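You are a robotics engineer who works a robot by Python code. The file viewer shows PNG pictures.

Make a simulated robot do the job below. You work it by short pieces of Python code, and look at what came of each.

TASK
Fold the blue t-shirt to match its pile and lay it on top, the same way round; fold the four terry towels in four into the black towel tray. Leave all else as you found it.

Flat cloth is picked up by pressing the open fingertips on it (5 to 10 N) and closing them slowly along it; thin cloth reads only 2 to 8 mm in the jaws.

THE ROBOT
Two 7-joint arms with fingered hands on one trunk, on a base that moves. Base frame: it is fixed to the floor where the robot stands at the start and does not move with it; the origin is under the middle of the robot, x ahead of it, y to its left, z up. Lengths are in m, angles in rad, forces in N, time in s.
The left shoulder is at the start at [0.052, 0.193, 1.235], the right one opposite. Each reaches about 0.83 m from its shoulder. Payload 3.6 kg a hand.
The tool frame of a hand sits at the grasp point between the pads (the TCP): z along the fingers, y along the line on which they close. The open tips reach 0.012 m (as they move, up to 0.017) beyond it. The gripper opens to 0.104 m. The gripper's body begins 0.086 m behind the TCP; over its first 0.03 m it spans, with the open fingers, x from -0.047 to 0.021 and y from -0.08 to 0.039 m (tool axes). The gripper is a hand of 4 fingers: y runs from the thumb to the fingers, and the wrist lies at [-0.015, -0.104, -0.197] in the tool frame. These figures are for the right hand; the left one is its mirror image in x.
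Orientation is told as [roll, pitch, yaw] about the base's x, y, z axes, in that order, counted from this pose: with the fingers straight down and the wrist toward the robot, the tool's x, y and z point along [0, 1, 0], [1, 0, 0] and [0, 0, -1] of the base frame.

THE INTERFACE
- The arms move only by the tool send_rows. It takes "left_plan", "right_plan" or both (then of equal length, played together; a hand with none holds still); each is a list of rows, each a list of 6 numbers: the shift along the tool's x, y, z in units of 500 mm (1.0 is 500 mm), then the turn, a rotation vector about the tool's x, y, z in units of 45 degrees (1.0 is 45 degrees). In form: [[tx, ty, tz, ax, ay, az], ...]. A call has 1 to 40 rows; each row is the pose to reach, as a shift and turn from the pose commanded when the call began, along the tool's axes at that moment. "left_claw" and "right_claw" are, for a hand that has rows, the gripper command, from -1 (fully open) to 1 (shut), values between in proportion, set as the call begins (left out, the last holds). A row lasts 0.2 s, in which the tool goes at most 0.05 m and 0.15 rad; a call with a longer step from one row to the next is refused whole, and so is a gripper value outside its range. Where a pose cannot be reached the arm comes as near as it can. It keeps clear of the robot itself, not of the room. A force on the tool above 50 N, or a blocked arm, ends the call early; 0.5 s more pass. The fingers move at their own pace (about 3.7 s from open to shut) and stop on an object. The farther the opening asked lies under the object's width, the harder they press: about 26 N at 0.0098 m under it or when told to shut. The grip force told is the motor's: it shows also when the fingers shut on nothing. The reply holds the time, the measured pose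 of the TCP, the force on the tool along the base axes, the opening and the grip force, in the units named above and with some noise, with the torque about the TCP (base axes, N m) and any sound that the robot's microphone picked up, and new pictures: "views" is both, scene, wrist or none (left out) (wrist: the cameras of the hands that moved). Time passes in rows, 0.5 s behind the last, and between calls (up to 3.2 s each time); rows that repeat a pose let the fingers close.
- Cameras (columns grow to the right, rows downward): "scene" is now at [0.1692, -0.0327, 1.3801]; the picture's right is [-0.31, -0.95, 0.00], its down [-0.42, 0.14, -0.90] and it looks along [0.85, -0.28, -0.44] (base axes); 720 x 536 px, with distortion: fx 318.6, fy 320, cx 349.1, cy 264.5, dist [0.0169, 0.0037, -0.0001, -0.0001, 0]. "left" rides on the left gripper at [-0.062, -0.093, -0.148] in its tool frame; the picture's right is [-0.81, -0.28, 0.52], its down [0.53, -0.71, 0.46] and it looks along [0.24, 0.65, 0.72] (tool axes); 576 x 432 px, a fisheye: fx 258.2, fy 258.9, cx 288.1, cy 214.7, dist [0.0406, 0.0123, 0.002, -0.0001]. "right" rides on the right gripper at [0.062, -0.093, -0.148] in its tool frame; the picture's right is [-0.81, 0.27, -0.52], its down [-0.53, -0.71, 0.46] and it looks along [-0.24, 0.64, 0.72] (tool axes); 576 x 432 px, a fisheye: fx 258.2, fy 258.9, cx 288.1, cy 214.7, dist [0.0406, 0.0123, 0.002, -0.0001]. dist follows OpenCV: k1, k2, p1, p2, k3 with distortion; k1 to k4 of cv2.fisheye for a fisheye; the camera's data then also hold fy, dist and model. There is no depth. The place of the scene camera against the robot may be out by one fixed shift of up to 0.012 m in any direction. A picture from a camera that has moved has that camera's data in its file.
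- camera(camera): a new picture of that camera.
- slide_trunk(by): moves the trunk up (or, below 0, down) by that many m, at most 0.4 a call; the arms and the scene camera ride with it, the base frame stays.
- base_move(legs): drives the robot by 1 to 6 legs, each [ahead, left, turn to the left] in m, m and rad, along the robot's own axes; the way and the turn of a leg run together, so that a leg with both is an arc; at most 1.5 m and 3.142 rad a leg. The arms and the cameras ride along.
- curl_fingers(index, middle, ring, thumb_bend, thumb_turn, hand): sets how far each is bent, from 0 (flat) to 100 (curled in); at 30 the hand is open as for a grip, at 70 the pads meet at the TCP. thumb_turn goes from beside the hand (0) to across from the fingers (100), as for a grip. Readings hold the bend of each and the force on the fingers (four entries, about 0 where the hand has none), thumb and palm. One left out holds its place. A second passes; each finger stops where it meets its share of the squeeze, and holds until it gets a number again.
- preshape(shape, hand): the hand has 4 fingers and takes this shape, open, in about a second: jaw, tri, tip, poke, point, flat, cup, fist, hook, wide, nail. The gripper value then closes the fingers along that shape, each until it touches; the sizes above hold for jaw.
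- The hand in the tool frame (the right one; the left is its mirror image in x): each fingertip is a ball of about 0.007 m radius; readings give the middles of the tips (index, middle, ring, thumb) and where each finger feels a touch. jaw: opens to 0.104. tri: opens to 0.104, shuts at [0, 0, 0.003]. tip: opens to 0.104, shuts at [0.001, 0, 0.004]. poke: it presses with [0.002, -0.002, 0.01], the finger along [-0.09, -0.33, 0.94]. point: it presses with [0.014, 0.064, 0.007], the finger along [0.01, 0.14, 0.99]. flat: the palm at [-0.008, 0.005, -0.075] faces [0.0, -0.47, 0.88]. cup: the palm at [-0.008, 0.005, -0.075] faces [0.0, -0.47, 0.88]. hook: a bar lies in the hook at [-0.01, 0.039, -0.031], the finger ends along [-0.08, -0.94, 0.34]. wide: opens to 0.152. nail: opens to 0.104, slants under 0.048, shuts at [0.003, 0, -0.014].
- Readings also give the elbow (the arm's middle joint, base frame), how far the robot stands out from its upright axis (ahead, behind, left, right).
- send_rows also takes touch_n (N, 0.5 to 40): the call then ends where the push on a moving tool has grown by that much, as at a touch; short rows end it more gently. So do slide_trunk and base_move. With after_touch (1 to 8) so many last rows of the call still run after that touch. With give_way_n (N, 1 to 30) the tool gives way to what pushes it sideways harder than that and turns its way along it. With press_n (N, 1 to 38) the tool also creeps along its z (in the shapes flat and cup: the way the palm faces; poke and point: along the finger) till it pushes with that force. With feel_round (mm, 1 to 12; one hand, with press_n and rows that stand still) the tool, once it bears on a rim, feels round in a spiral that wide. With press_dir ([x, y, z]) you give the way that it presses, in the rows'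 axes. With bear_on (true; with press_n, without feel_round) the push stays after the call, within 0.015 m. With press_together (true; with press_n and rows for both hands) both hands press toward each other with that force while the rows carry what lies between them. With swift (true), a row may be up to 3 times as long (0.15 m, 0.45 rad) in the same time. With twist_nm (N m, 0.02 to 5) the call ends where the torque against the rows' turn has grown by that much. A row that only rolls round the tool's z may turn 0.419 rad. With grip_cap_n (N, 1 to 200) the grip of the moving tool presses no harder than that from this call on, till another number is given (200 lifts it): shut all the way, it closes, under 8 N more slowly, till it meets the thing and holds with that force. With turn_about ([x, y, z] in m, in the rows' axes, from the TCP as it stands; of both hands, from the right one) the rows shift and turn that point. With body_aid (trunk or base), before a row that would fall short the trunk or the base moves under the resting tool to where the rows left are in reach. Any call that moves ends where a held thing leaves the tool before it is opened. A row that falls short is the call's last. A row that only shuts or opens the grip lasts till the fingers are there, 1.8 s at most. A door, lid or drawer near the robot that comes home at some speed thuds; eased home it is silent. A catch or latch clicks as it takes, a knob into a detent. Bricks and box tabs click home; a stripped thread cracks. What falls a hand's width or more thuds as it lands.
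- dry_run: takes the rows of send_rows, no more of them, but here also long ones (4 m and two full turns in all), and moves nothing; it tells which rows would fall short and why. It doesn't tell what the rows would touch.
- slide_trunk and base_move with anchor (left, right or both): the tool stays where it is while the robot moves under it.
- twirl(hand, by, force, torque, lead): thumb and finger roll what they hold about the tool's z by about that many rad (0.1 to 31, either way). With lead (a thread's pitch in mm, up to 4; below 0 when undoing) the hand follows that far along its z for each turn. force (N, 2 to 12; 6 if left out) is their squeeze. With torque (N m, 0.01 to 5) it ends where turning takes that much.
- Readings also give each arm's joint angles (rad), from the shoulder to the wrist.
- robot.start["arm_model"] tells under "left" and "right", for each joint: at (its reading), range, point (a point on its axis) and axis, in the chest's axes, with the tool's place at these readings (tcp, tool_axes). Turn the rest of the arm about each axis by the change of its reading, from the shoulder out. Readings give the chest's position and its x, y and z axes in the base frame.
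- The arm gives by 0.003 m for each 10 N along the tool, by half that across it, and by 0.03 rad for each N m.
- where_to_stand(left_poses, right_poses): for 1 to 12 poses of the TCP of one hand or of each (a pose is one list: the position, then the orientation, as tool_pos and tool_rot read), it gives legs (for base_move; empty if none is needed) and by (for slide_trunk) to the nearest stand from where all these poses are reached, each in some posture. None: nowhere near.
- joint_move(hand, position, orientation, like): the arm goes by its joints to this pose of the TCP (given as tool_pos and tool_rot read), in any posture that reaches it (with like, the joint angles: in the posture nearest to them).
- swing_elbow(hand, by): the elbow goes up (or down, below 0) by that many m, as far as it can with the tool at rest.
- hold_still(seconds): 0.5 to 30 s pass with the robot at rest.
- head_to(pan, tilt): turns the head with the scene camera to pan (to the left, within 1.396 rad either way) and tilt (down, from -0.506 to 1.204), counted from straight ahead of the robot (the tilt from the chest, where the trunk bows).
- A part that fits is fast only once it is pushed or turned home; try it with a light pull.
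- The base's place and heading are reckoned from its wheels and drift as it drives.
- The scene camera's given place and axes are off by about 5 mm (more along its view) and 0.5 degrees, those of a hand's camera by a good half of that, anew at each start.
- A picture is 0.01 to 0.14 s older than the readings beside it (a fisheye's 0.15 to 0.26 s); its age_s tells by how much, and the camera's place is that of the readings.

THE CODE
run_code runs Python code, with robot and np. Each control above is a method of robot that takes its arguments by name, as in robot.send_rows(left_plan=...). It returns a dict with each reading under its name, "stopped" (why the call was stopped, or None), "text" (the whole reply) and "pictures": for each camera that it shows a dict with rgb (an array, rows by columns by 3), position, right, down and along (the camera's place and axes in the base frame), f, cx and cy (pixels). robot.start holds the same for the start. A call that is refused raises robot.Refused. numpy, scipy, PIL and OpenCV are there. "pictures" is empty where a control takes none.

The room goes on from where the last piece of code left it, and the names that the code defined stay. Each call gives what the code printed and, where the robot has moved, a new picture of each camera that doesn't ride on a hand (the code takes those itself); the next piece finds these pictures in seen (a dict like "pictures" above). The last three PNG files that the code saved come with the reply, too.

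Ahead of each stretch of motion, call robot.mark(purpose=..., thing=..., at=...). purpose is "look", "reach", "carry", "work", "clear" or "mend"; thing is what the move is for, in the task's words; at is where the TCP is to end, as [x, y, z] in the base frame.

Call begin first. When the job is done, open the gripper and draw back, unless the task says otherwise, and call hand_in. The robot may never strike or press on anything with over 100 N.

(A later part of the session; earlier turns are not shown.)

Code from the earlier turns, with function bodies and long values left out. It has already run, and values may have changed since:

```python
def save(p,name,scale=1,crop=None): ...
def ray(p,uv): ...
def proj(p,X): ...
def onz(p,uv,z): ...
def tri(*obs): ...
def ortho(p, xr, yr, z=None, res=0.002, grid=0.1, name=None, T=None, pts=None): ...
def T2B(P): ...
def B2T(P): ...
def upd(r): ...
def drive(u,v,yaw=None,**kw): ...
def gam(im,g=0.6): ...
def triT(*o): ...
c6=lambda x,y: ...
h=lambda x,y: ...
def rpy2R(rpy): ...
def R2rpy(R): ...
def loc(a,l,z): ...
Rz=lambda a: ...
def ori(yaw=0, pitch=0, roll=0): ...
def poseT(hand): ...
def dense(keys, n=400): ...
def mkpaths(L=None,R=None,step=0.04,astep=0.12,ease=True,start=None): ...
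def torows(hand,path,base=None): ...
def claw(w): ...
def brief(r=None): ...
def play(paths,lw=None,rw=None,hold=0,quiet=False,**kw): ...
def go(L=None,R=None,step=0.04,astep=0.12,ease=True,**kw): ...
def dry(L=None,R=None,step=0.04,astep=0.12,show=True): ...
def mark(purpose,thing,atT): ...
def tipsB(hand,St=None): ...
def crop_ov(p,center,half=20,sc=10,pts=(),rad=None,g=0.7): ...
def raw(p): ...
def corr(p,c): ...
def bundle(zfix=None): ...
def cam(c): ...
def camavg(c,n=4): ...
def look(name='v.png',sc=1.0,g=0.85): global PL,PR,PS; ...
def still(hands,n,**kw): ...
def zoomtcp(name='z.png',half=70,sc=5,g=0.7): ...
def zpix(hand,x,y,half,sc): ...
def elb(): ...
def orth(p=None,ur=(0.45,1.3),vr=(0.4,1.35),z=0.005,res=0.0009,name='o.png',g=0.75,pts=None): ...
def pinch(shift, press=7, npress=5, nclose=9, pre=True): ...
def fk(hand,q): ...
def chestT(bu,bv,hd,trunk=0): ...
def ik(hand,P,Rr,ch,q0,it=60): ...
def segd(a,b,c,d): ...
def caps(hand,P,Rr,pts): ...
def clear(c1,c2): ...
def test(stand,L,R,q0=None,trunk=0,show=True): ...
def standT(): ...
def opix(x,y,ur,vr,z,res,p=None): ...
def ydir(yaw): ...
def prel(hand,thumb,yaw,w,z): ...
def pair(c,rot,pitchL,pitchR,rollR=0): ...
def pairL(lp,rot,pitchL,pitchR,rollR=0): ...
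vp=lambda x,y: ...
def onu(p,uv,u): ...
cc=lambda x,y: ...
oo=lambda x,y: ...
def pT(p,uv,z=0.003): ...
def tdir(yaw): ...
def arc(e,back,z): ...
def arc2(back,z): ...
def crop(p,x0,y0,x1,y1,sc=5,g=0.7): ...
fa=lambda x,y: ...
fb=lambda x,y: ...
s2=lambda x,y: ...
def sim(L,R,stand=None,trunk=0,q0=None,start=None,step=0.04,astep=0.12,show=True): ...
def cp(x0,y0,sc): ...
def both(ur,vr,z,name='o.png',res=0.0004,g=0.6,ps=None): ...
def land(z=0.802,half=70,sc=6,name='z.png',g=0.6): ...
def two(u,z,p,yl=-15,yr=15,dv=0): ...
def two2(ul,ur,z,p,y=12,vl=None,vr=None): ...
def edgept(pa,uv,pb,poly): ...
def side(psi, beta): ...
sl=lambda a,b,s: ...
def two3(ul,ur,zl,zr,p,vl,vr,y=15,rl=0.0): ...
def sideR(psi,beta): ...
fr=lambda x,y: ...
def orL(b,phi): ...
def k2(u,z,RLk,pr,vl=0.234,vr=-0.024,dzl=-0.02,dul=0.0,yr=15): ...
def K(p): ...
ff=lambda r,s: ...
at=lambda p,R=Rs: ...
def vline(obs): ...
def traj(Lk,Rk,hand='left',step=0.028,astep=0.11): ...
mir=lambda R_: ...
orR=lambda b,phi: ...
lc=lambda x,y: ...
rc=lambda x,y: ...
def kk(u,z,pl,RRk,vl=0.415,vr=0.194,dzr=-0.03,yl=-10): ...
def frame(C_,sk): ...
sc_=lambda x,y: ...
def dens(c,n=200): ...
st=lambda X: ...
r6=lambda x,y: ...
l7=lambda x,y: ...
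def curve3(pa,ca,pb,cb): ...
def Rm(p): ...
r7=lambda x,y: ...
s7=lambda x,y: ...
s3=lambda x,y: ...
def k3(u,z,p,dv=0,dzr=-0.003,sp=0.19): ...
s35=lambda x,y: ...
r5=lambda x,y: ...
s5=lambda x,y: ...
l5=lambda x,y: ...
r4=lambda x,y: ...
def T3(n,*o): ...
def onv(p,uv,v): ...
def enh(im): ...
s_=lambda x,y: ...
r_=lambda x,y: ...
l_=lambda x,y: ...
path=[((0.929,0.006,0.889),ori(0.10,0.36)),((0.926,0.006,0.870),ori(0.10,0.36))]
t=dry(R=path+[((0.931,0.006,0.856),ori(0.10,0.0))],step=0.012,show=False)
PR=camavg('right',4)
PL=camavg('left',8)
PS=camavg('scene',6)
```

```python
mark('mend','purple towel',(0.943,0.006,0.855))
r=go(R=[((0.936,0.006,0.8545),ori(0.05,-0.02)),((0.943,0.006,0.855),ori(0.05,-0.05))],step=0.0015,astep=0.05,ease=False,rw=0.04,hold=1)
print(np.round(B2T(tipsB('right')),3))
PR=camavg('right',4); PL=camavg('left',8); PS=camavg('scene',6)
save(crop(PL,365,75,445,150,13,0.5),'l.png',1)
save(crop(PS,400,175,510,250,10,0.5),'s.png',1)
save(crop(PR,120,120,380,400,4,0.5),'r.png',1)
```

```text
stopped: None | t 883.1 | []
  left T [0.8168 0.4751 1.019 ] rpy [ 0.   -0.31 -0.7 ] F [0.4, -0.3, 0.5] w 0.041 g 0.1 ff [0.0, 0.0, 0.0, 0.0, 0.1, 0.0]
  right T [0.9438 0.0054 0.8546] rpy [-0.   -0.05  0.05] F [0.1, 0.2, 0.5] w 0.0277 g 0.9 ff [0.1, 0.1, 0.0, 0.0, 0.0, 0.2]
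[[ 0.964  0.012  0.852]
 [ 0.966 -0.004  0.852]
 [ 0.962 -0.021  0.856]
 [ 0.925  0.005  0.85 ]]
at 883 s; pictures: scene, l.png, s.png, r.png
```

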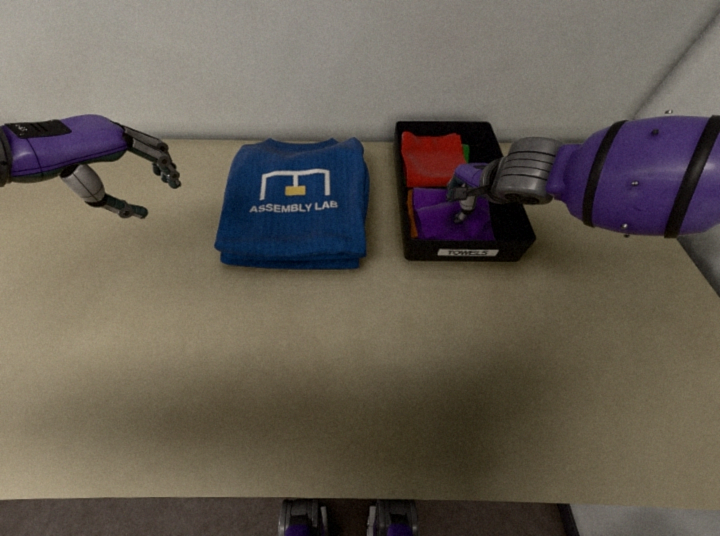

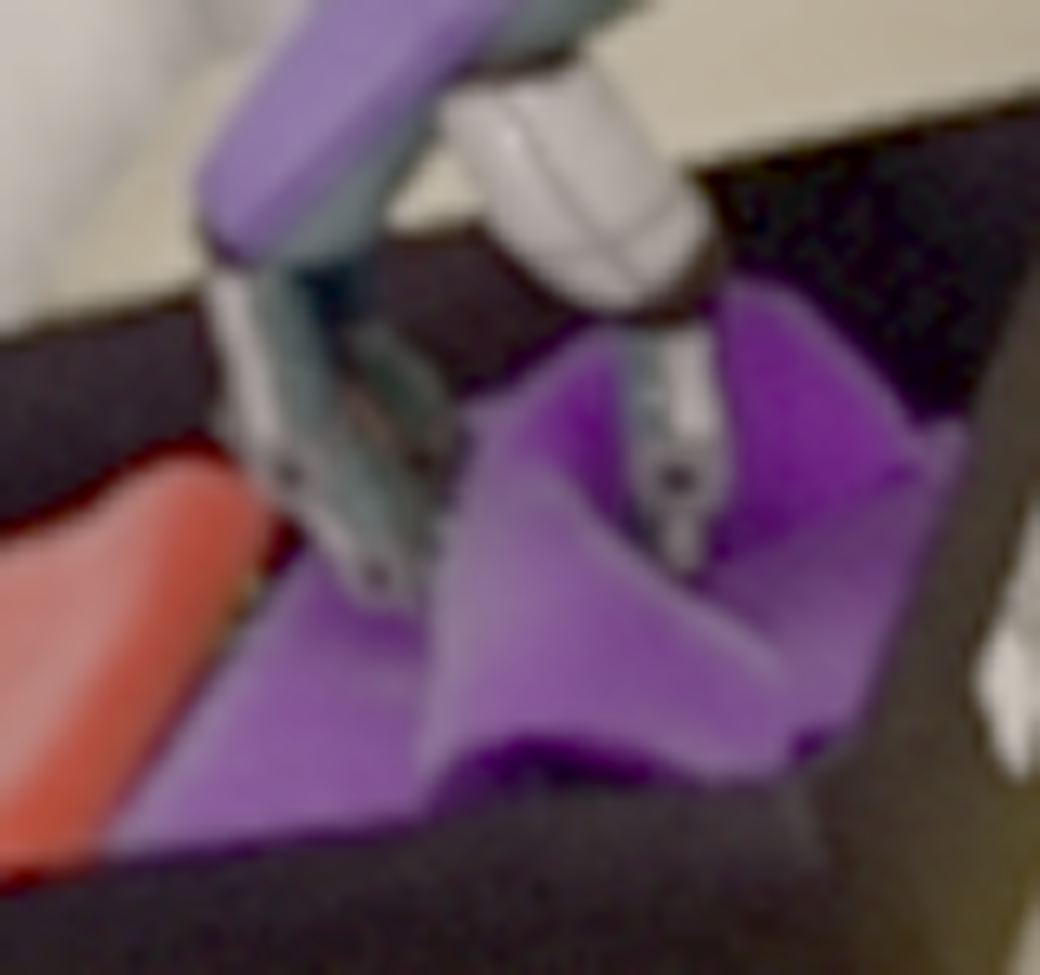

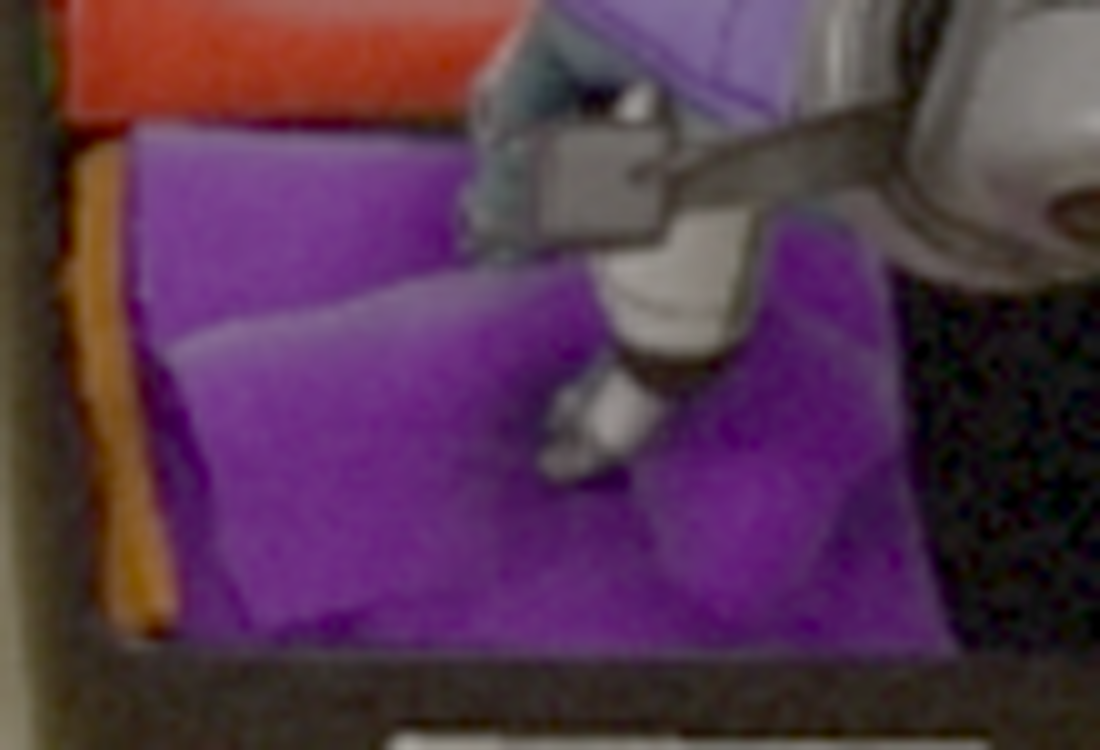

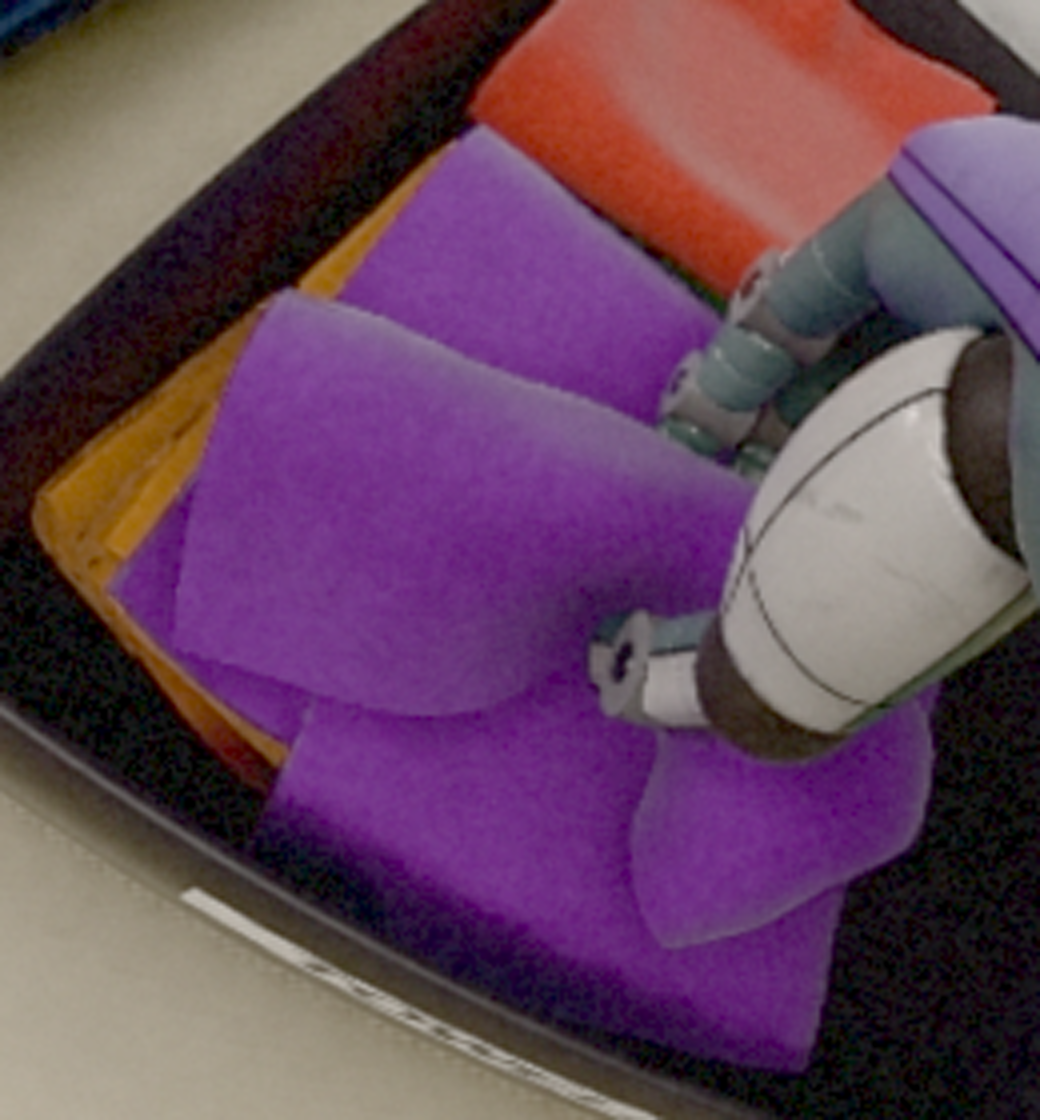

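```python
PR=camavg('right',6); PL=camavg('left',10); PS=camavg('scene',8)
r_=lambda x,y:(120+(x+.5)/4-.5,120+(y+.5)/4-.5)
T3('L4 left',(PS,s_(255,630)),(PR,r_(177,645)),(PL,l_(770,775)))
T3('L4 right',(PS,s_(740,622)),(PR,r_(670,945)),(PL,l_(925,455)))
T3('fold left',(PS,s_(135,128)),(PR,r_(480,125)),(PL,l_(105,845)))
T3('ridge left',(PS,s_(168,350)),(PR,r_(280,293)),(PL,l_(500,740)))
T3('ridge right',(PS,s_(895,400)),(PR,r_(930,770)),(PL,l_(760,285)))
print('L1',np.round(pT(PR,r_(105,590),0.03),3),'L2',np.round(pT(PR,r_(255,840),0.03),3),'R',np.round(pT(PR,r_(805,1070),0.022),3))
for q in [(310,697),(400,716),(480,708),(540,680),(590,670)]: print(q,np.round(pT(PR,r_(*q),0.04),3))
for q in [(470,410),(520,390),(600,330),(540,470),(440,560)]: print(q,[np.round(onv(PL,l_(*q),v),3) for v in (0.02,0.0,-0.02)])
r=upd(robot.camera(camera='right')) if False else None
save(crop(PL,365,75,445,150,13,0.5),'l.png',1)
a=crop(PR,130,170,380,400,4,0.55)
save(np.hstack([a,enh(a)]),'r.png',0.9)
```

```text
L4 left [0.89  0.071 0.843] 1.5
L4 right [ 0.885 -0.019  0.848] 1.0
fold left [1.011 0.083 0.855] 0.3
ridge left [0.93  0.088 0.87 ] 3.3
ridge right [ 0.918 -0.045  0.874] 8.1
L1 [0.894 0.086 0.829] L2 [0.873 0.045 0.829] R [ 0.88  -0.073  0.821]
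(310, 697) [0.895 0.049 0.839]
(400, 716) [0.9   0.035 0.839]
(480, 708) [0.909 0.024 0.839]
(540, 680) [0.92  0.016 0.839]
(590, 670) [0.927 0.008 0.839]
(470, 410) [array([0.944, 0.02 , 0.892]), array([0.955, 0.   , 0.882]), array([ 0.966, -0.02 ,  0.872])]
(520, 390) [array([0.934, 0.02 , 0.894]), array([0.945, 0.   , 0.884]), array([ 0.955, -0.02 ,  0.874])]
(600, 330) [array([0.916, 0.02 , 0.902]), array([0.925, 0.   , 0.892]), array([ 0.935, -0.02 ,  0.883])]
(540, 470) [array([0.937, 0.02 , 0.878]), array([0.947, 0.   , 0.868]), array([ 0.958, -0.02 ,  0.858])]
(440, 560) [array([0.963, 0.02 , 0.864]), array([0.974, 0.   , 0.853]), array([ 0.986, -0.02 ,  0.843])]
at 883 s; pictures: l.png, r.png
```

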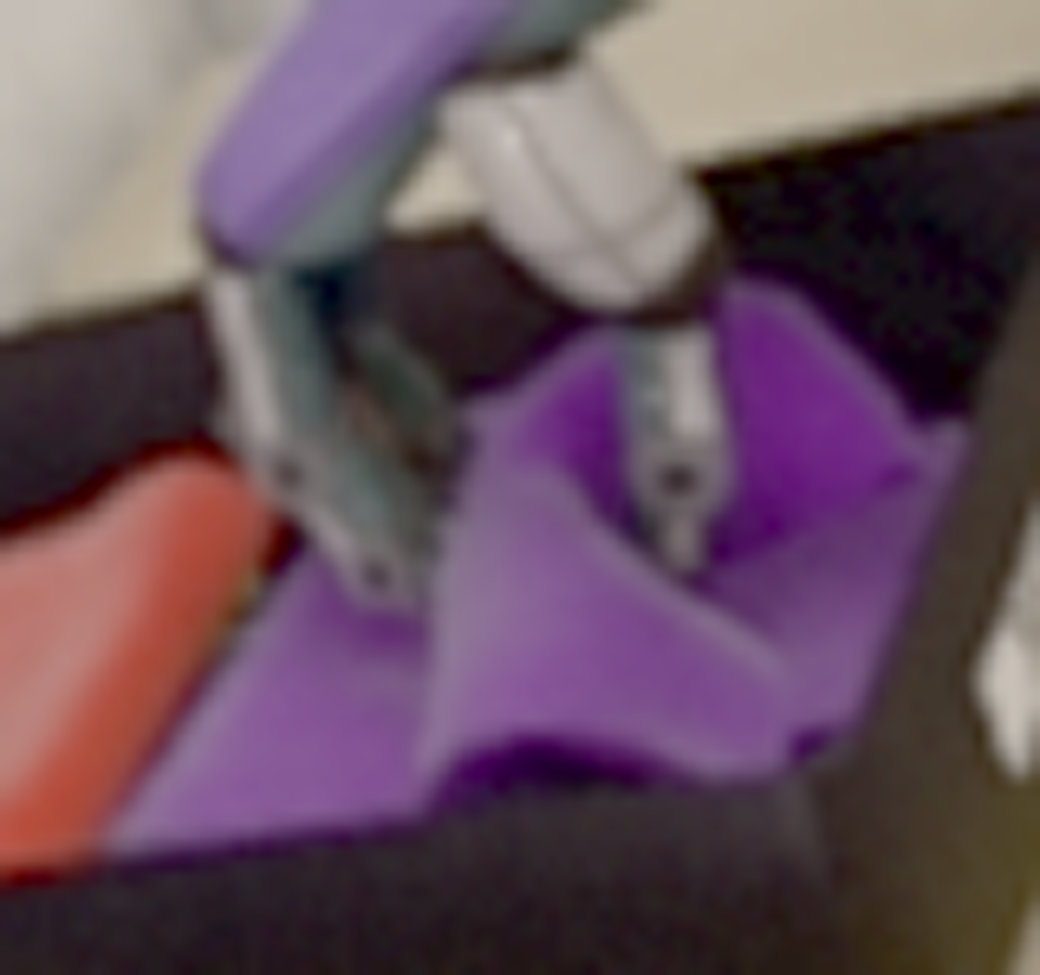

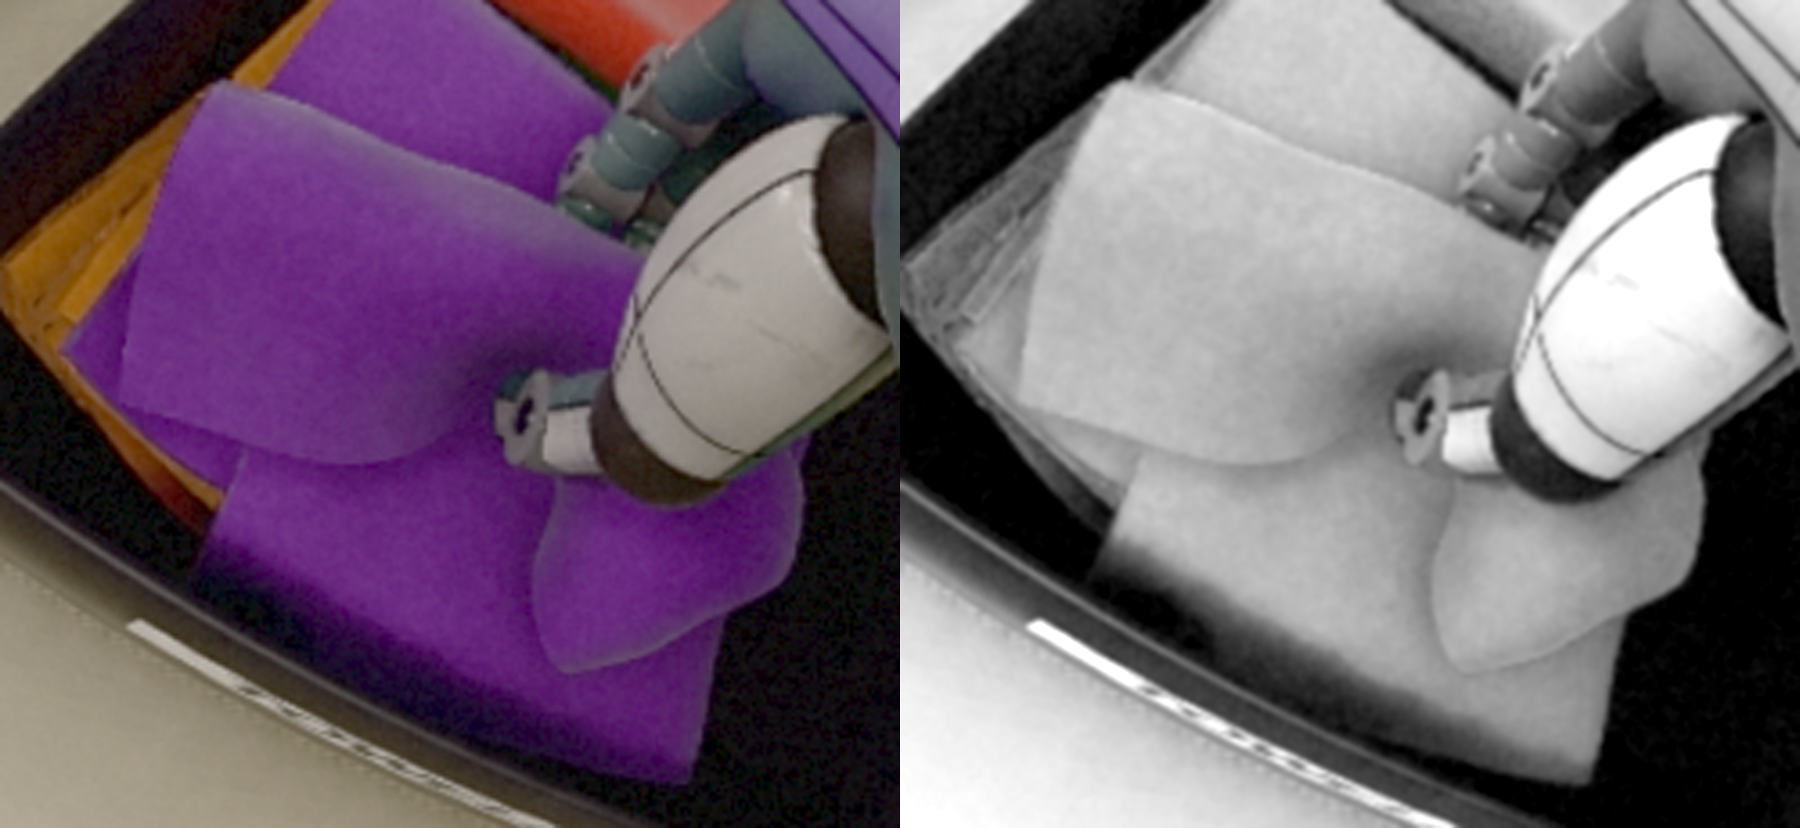

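```python
mark('clear','purple towel',(0.941,0.006,0.856))
r=go(R=[((0.941,0.006,0.856),ori(0.05,0.0))],step=0.0005,astep=0.008,ease=False,rw=0.075,hold=2)
print(np.round(B2T(tipsB('right')),3))
PR=camavg('right',4); PL=camavg('left',8); PS=camavg('scene',6)
save(crop(PL,365,75,445,150,13,0.5),'l.png',1)
save(crop(PS,400,175,510,250,10,0.5),'s.png',1)
save(crop(PR,120,120,380,400,4,0.5),'r.png',1)
```

```text
stopped: None | t 885.0 | []
  left T [0.8169 0.475  1.019 ] rpy [ 0.   -0.31 -0.7 ] F [0.5, -0.2, 0.8] w 0.041 g 0.1 ff [0.0, 0.1, 0.0, 0.0, 0.1, 0.1]
  right T [0.9414 0.0057 0.8553] rpy [-0.   -0.    0.05] F [0.8, 0.2, 0.3] w 0.0749 g 0.0 ff [0.0, 0.1, 0.0, 0.0, 0.0, 0.0]
[[ 0.985  0.013  0.852]
 [ 0.986 -0.004  0.851]
 [ 0.987 -0.019  0.854]
 [ 0.896  0.004  0.853]]
at 885 s; pictures: scene, l.png, s.png, r.png
```

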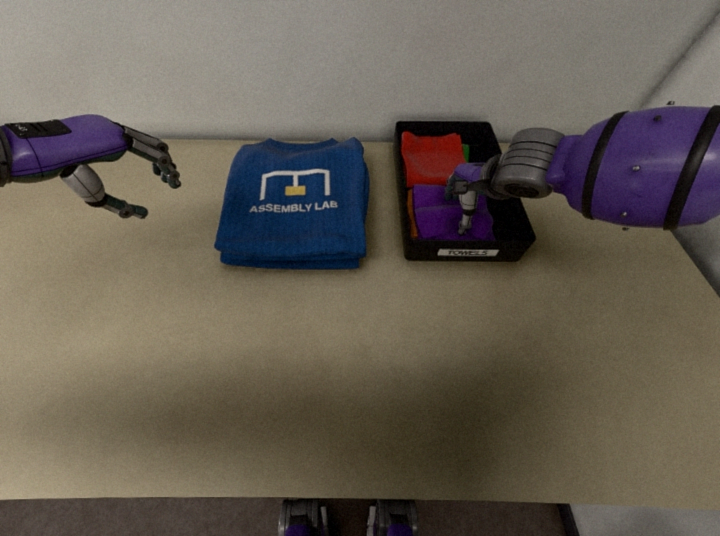

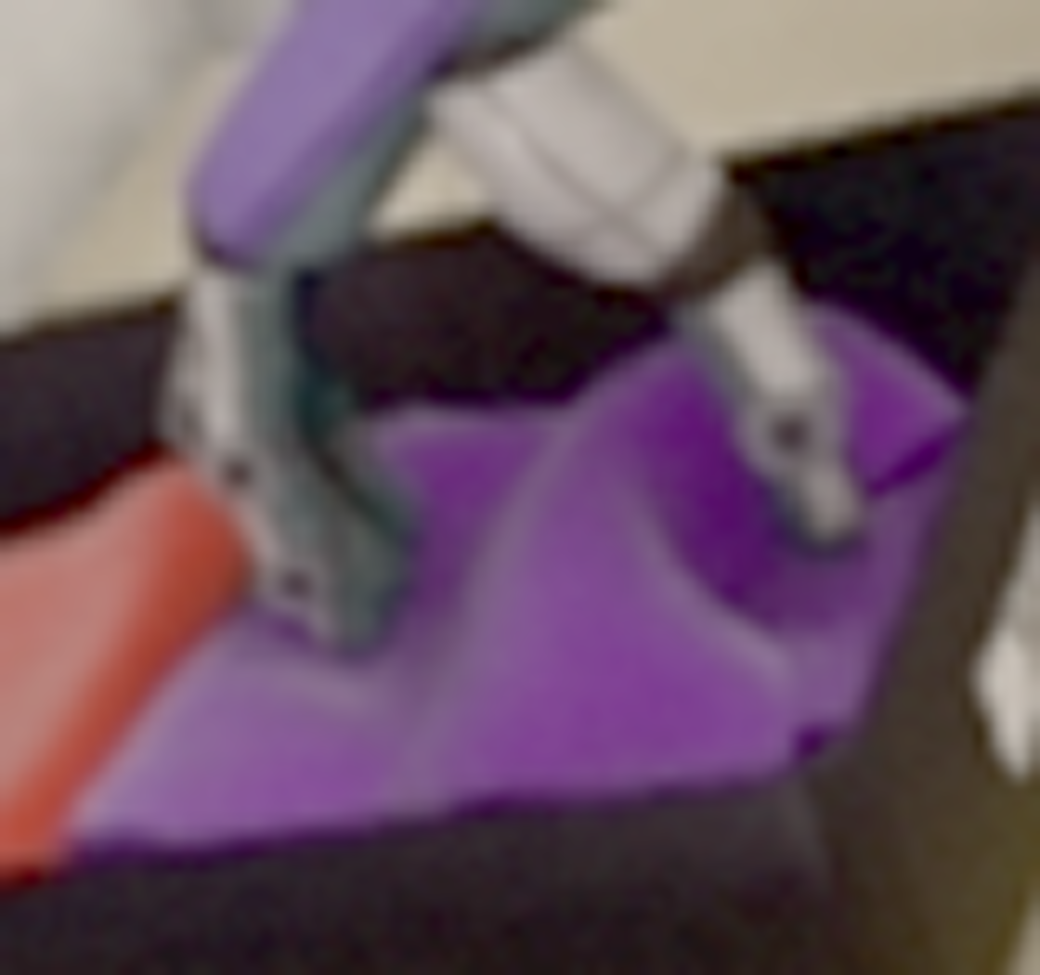

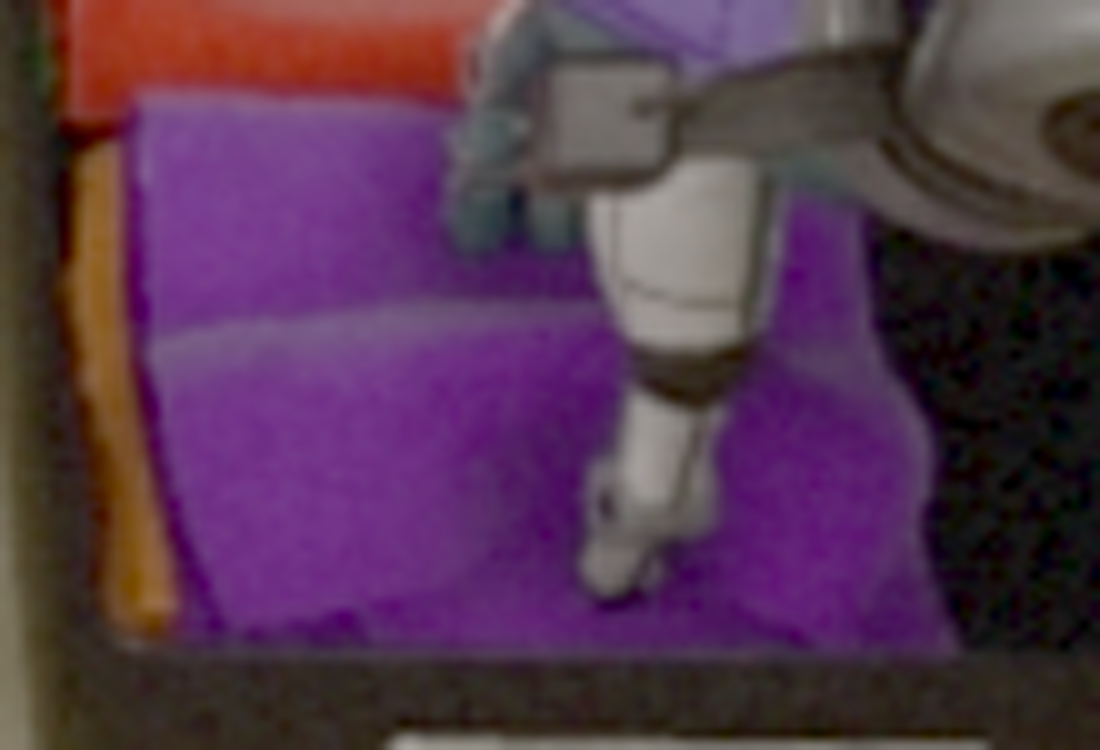

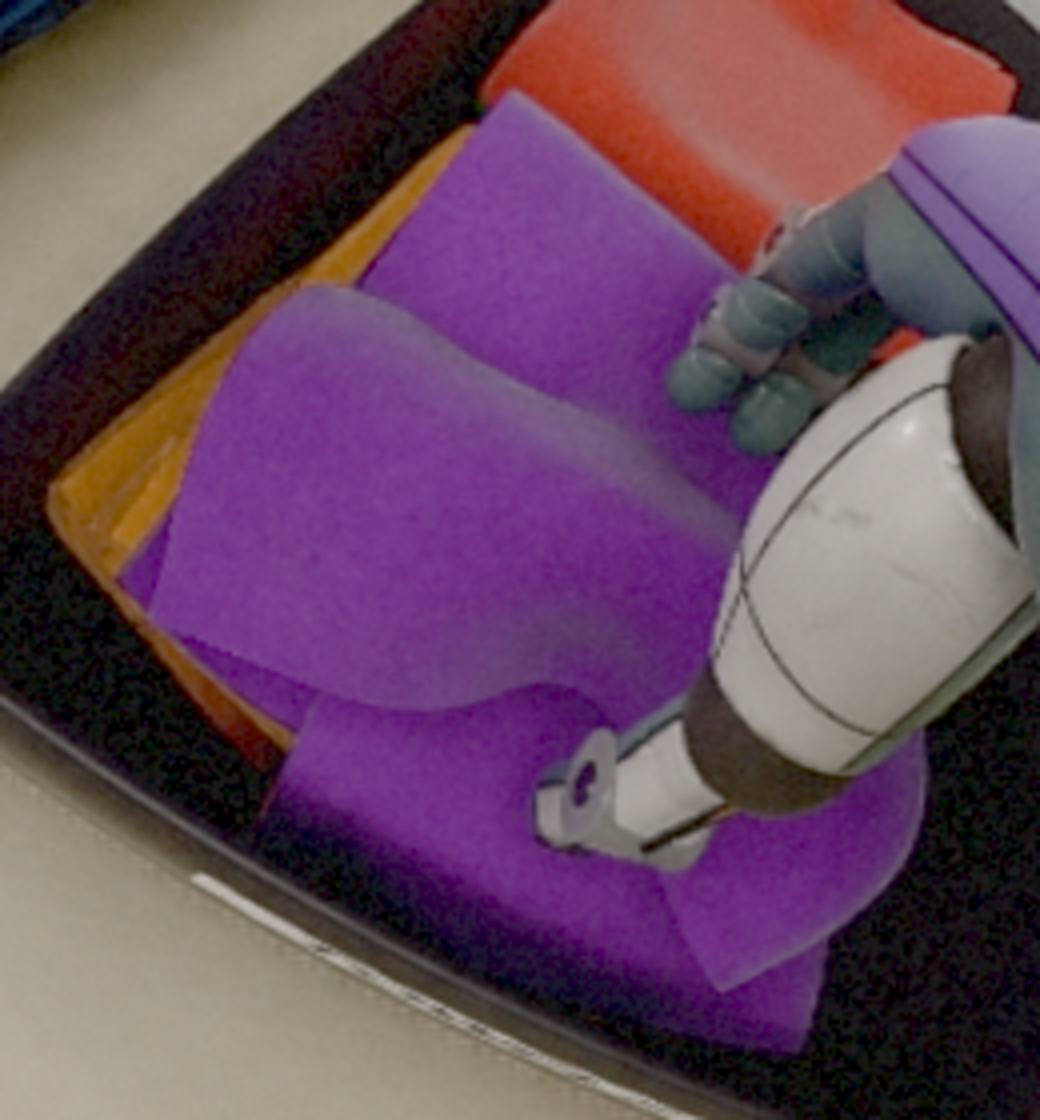

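```python
PR=camavg('right',8); PL=camavg('left',14); PS=camavg('scene',10)
T3('L4 left',(PS,s_(232,632)),(PR,r_(150,620)),(PL,l_(790,765)))
T3('L4 right',(PS,s_(830,650)),(PR,r_(722,990)),(PL,l_(968,412)))
T3('fold left',(PS,s_(135,97)),(PR,r_(513,92)),(PL,l_(70,835)))
T3('ridge left',(PS,s_(148,352)),(PR,r_(315,287)),(PL,l_(470,803)))
T3('ridge right',(PS,s_(932,460)),(PR,r_(925,790)),(PL,l_(815,308)))
for q in [(315,692),(400,710),(480,700),(545,684),(590,700),(615,725)]: print(q,np.round(pT(PR,r_(*q),0.04),3))
print('crest')
curve3(PS,[s_(*q) for q in [(250,335),(350,315),(450,305),(550,305),(600,310)]],PL,[l_(*q) for q in [(420,790),(450,690),(480,600),(520,500),(570,420),(640,355),(690,330)]])
for n,p,z in [('fold mid',(740,275),0.055)]: print(n,np.round(pT(PR,r_(*p),z),3))
a=crop(PL,385,90,445,140,16,0.5)
save(np.hstack([a,enh(a)]),'l.png',0.9)
a=crop(PR,130,170,380,400,4,0.55)
save(np.hstack([a,enh(a)]),'r.png',0.9)
```

```text
L4 left [0.886 0.077 0.848] 1.7
L4 right [ 0.88  -0.035  0.846] 0.6
fold left [1.018 0.082 0.857] 0.4
ridge left [0.942 0.087 0.858] 4.4
ridge right [ 0.917 -0.057  0.861] 12.2
(315, 692) [0.894 0.049 0.839]
(400, 710) [0.899 0.035 0.839]
(480, 700) [0.908 0.024 0.839]
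(545, 684) [0.917 0.014 0.839]
(590, 700) [0.919 0.005 0.839]
(615, 725) [ 0.917 -0.001  0.839]
crest
[0.954 0.066 0.853] 0.0 7
[0.945 0.051 0.867] 0.0 36
[0.942 0.033 0.872] 0.0 56
[0.967 0.002 0.848] 0.0 46
[ 0.988 -0.019  0.824] 0.0 33
fold mid [1.018 0.017 0.854]
at 885 s; pictures: l.png, r.png
```

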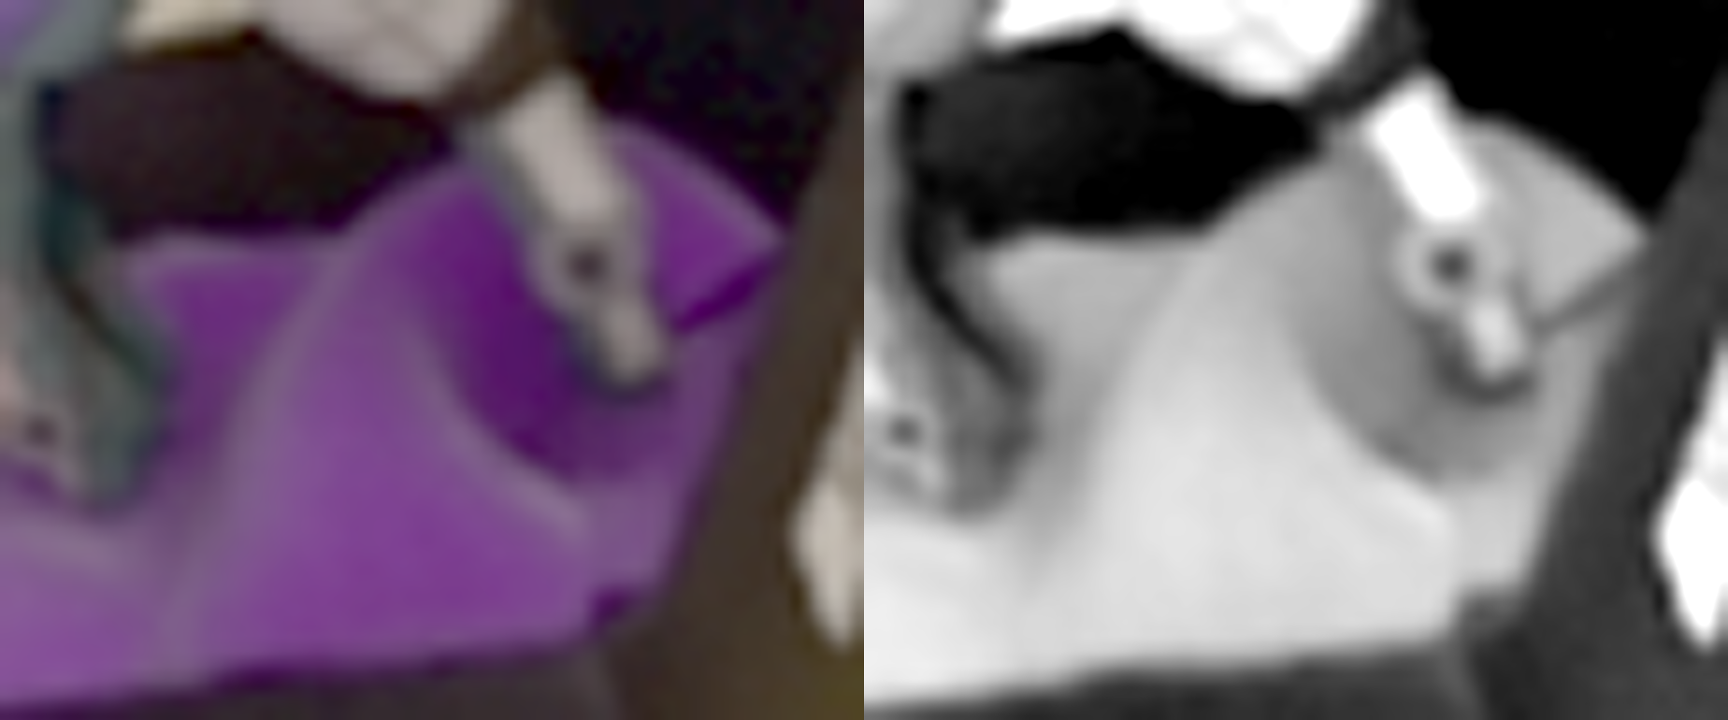

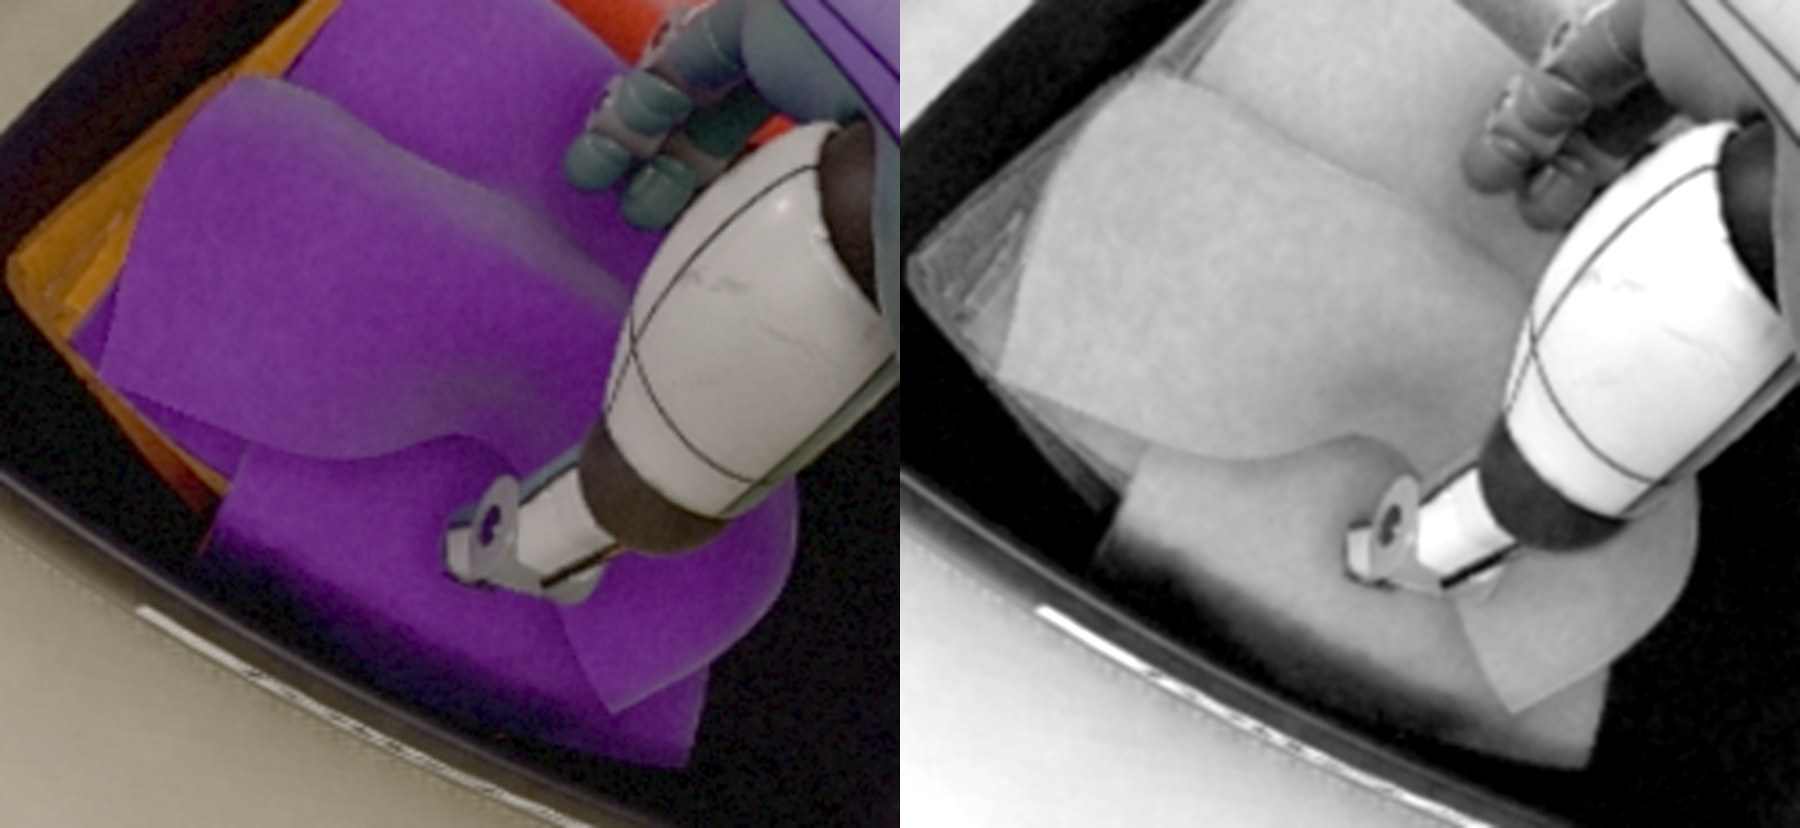

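```python
mark('mend','purple towel',(0.960,0.006,0.8535))
keys=[((0.944,0.006,0.859),ori(0.05,0.08)),((0.947,0.006,0.8605),ori(0.05,0.12)),((0.950,0.006,0.861),ori(0.05,0.13)),((0.953,0.006,0.861),ori(0.05,0.13)),((0.956,0.006,0.8605),ori(0.05,0.13)),((0.9585,0.006,0.860),ori(0.05,0.13)),
      ((0.959,0.006,0.8585),ori(0.05,0.09)),((0.9595,0.006,0.857),ori(0.05,0.05)),((0.96,0.006,0.855),ori(0.05,0.0)),((0.96,0.006,0.8535),ori(0.05,-0.035))]
r=play({'right':[(np.array(p),R_) for p,R_ in keys]},rw=0.04,hold=2)
print(np.round(B2T(tipsB('right')),3))
PR=camavg('right',4); PL=camavg('left',8); PS=camavg('scene',6)
save(crop(PL,365,75,445,150,13,0.5),'l.png',1)
save(crop(PS,400,175,510,250,10,0.5),'s.png',1)
save(crop(PR,120,120,380,400,4,0.5),'r.png',1)
```

```text
stopped: None | t 887.5 | []
  left T [0.817  0.4751 1.0191] rpy [ 0.   -0.31 -0.7 ] F [0.6, -0.3, 0.6] w 0.041 g 0.1 ff [0.1, 0.0, 0.0, 0.0, 0.0, 0.0]
  right T [0.9598 0.0065 0.854 ] rpy [-0.   -0.03  0.06] F [0.4, -0.1, 0.8] w 0.022 g 0.7 ff [0.1, 0.0, 0.0, 0.0, 0.1, 0.1]
[[ 0.977  0.014  0.852]
 [ 0.977 -0.003  0.852]
 [ 0.973 -0.02   0.853]
 [ 0.94   0.005  0.851]]
at 888 s; pictures: scene, l.png, s.png, r.png
```

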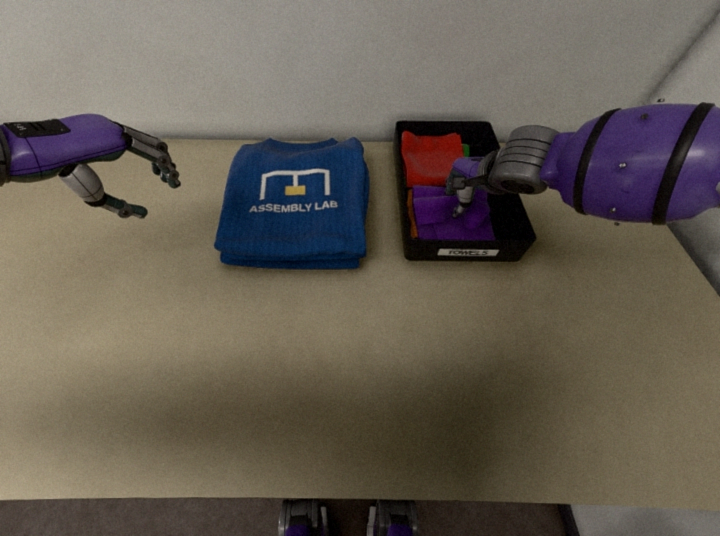

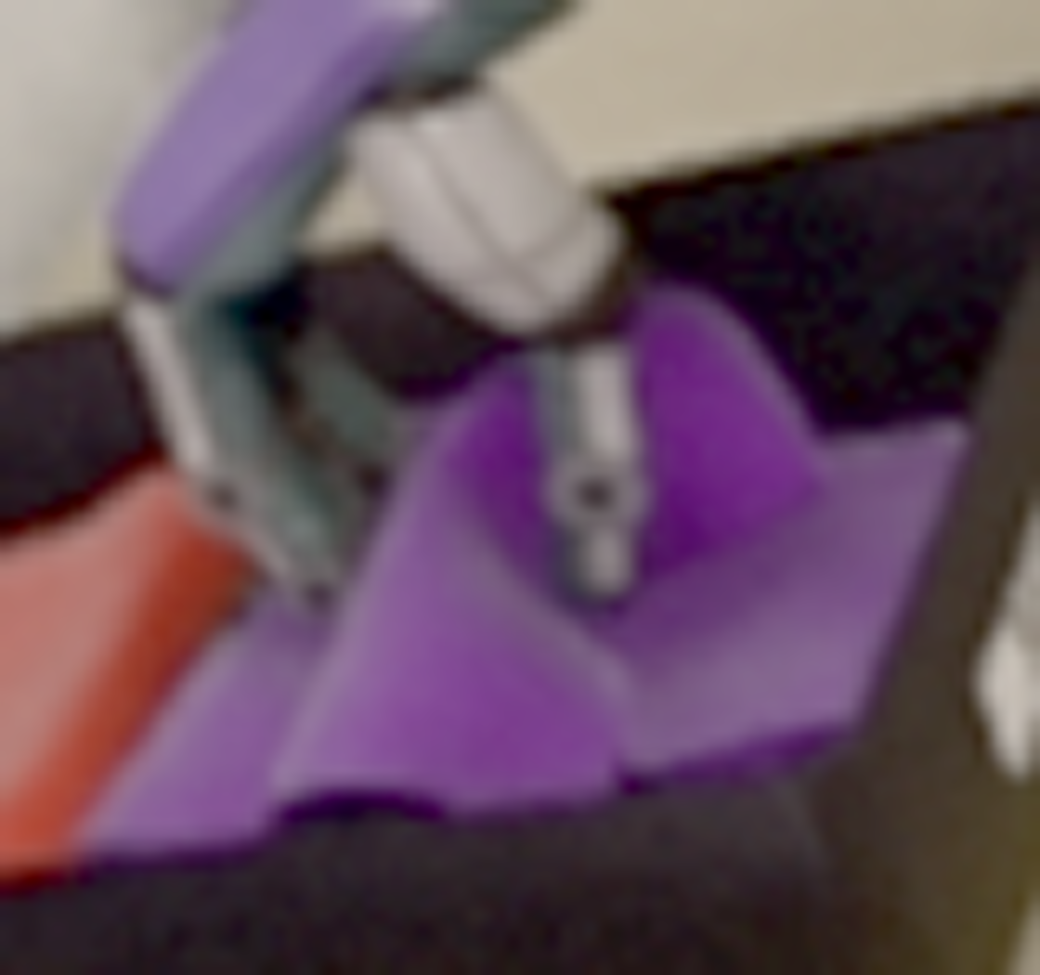

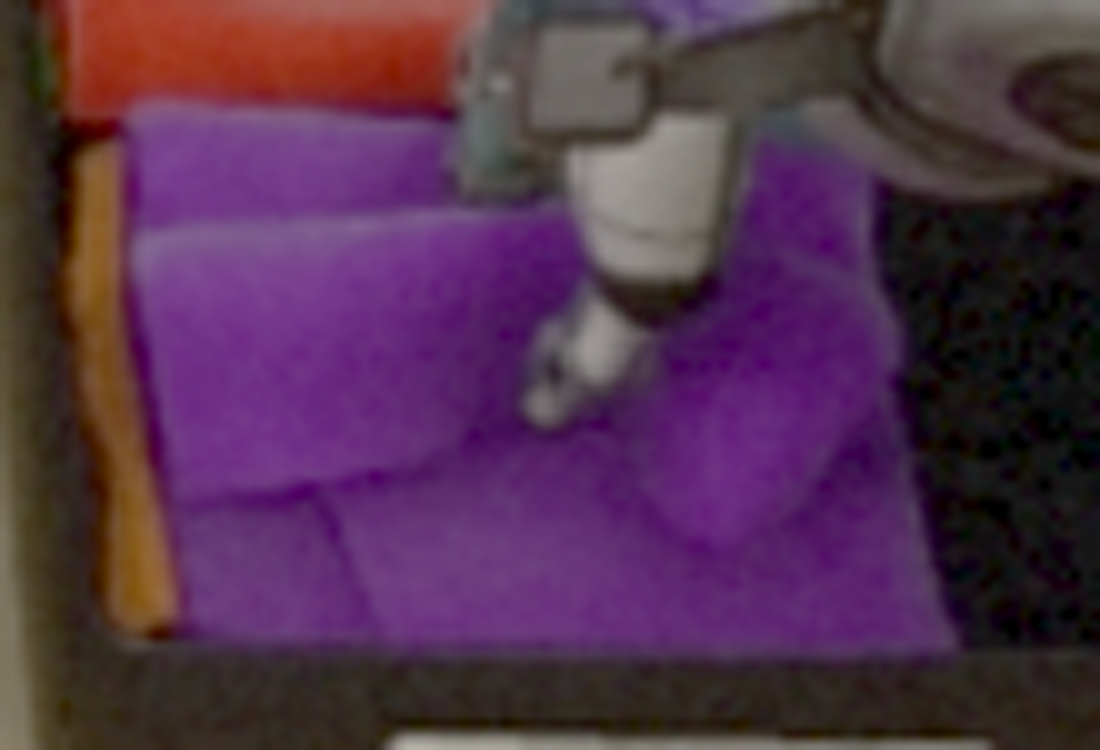

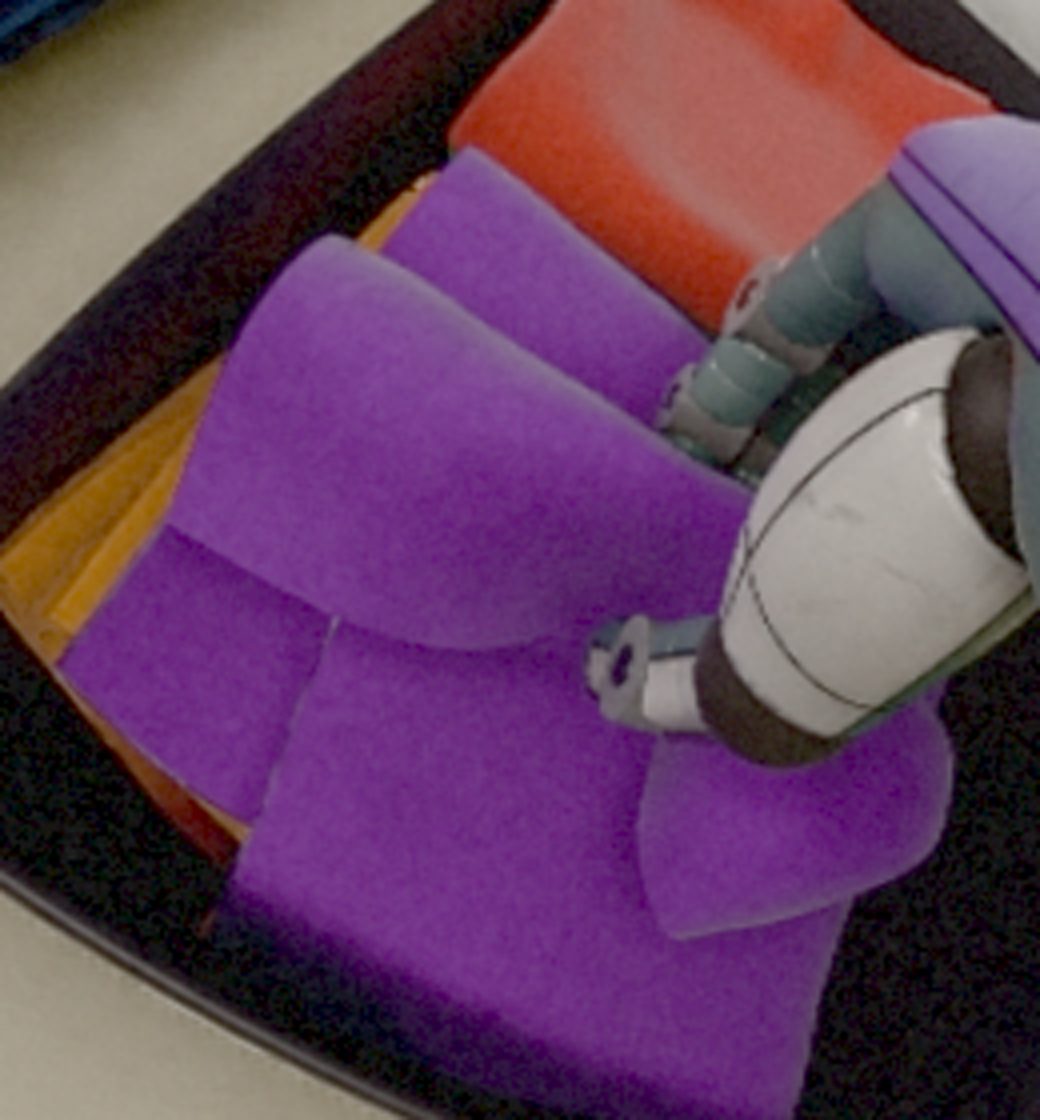

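```python
mark('mend','purple towel',(0.957,0.008,0.864))
r=go(R=[((0.957,0.008,0.864),ori(0.05,0.0))],step=0.003,rw=0.05)
print(np.round(B2T(tipsB('right')),3))
PR=camavg('right',4); PL=camavg('left',8); PS=camavg('scene',6)
save(crop(PL,365,75,445,150,13,0.5),'l.png',1)
save(crop(PS,400,175,510,250,10,0.5),'s.png',1)
save(crop(PR,120,120,380,400,4,0.5),'r.png',1)
```

```text
stopped: None | t 888.8 | []
  left T [0.8169 0.475  1.019 ] rpy [ 0.   -0.31 -0.7 ] F [0.4, -0.5, 0.7] w 0.041 g 0.1 ff [0.0, 0.0, 0.1, 0.0, 0.1, 0.0]
  right T [0.9571 0.0077 0.864 ] rpy [0.   0.   0.05] F [0.4, 0.3, 0.0] w 0.0482 g 0.0 ff [0.0, 0.0, 0.0, 0.0, 0.0, 0.0]
[[ 0.989  0.015  0.86 ]
 [ 0.99  -0.002  0.86 ]
 [ 0.991 -0.017  0.863]
 [ 0.925  0.006  0.86 ]]
at 889 s; pictures: scene, l.png, s.png, r.png
```

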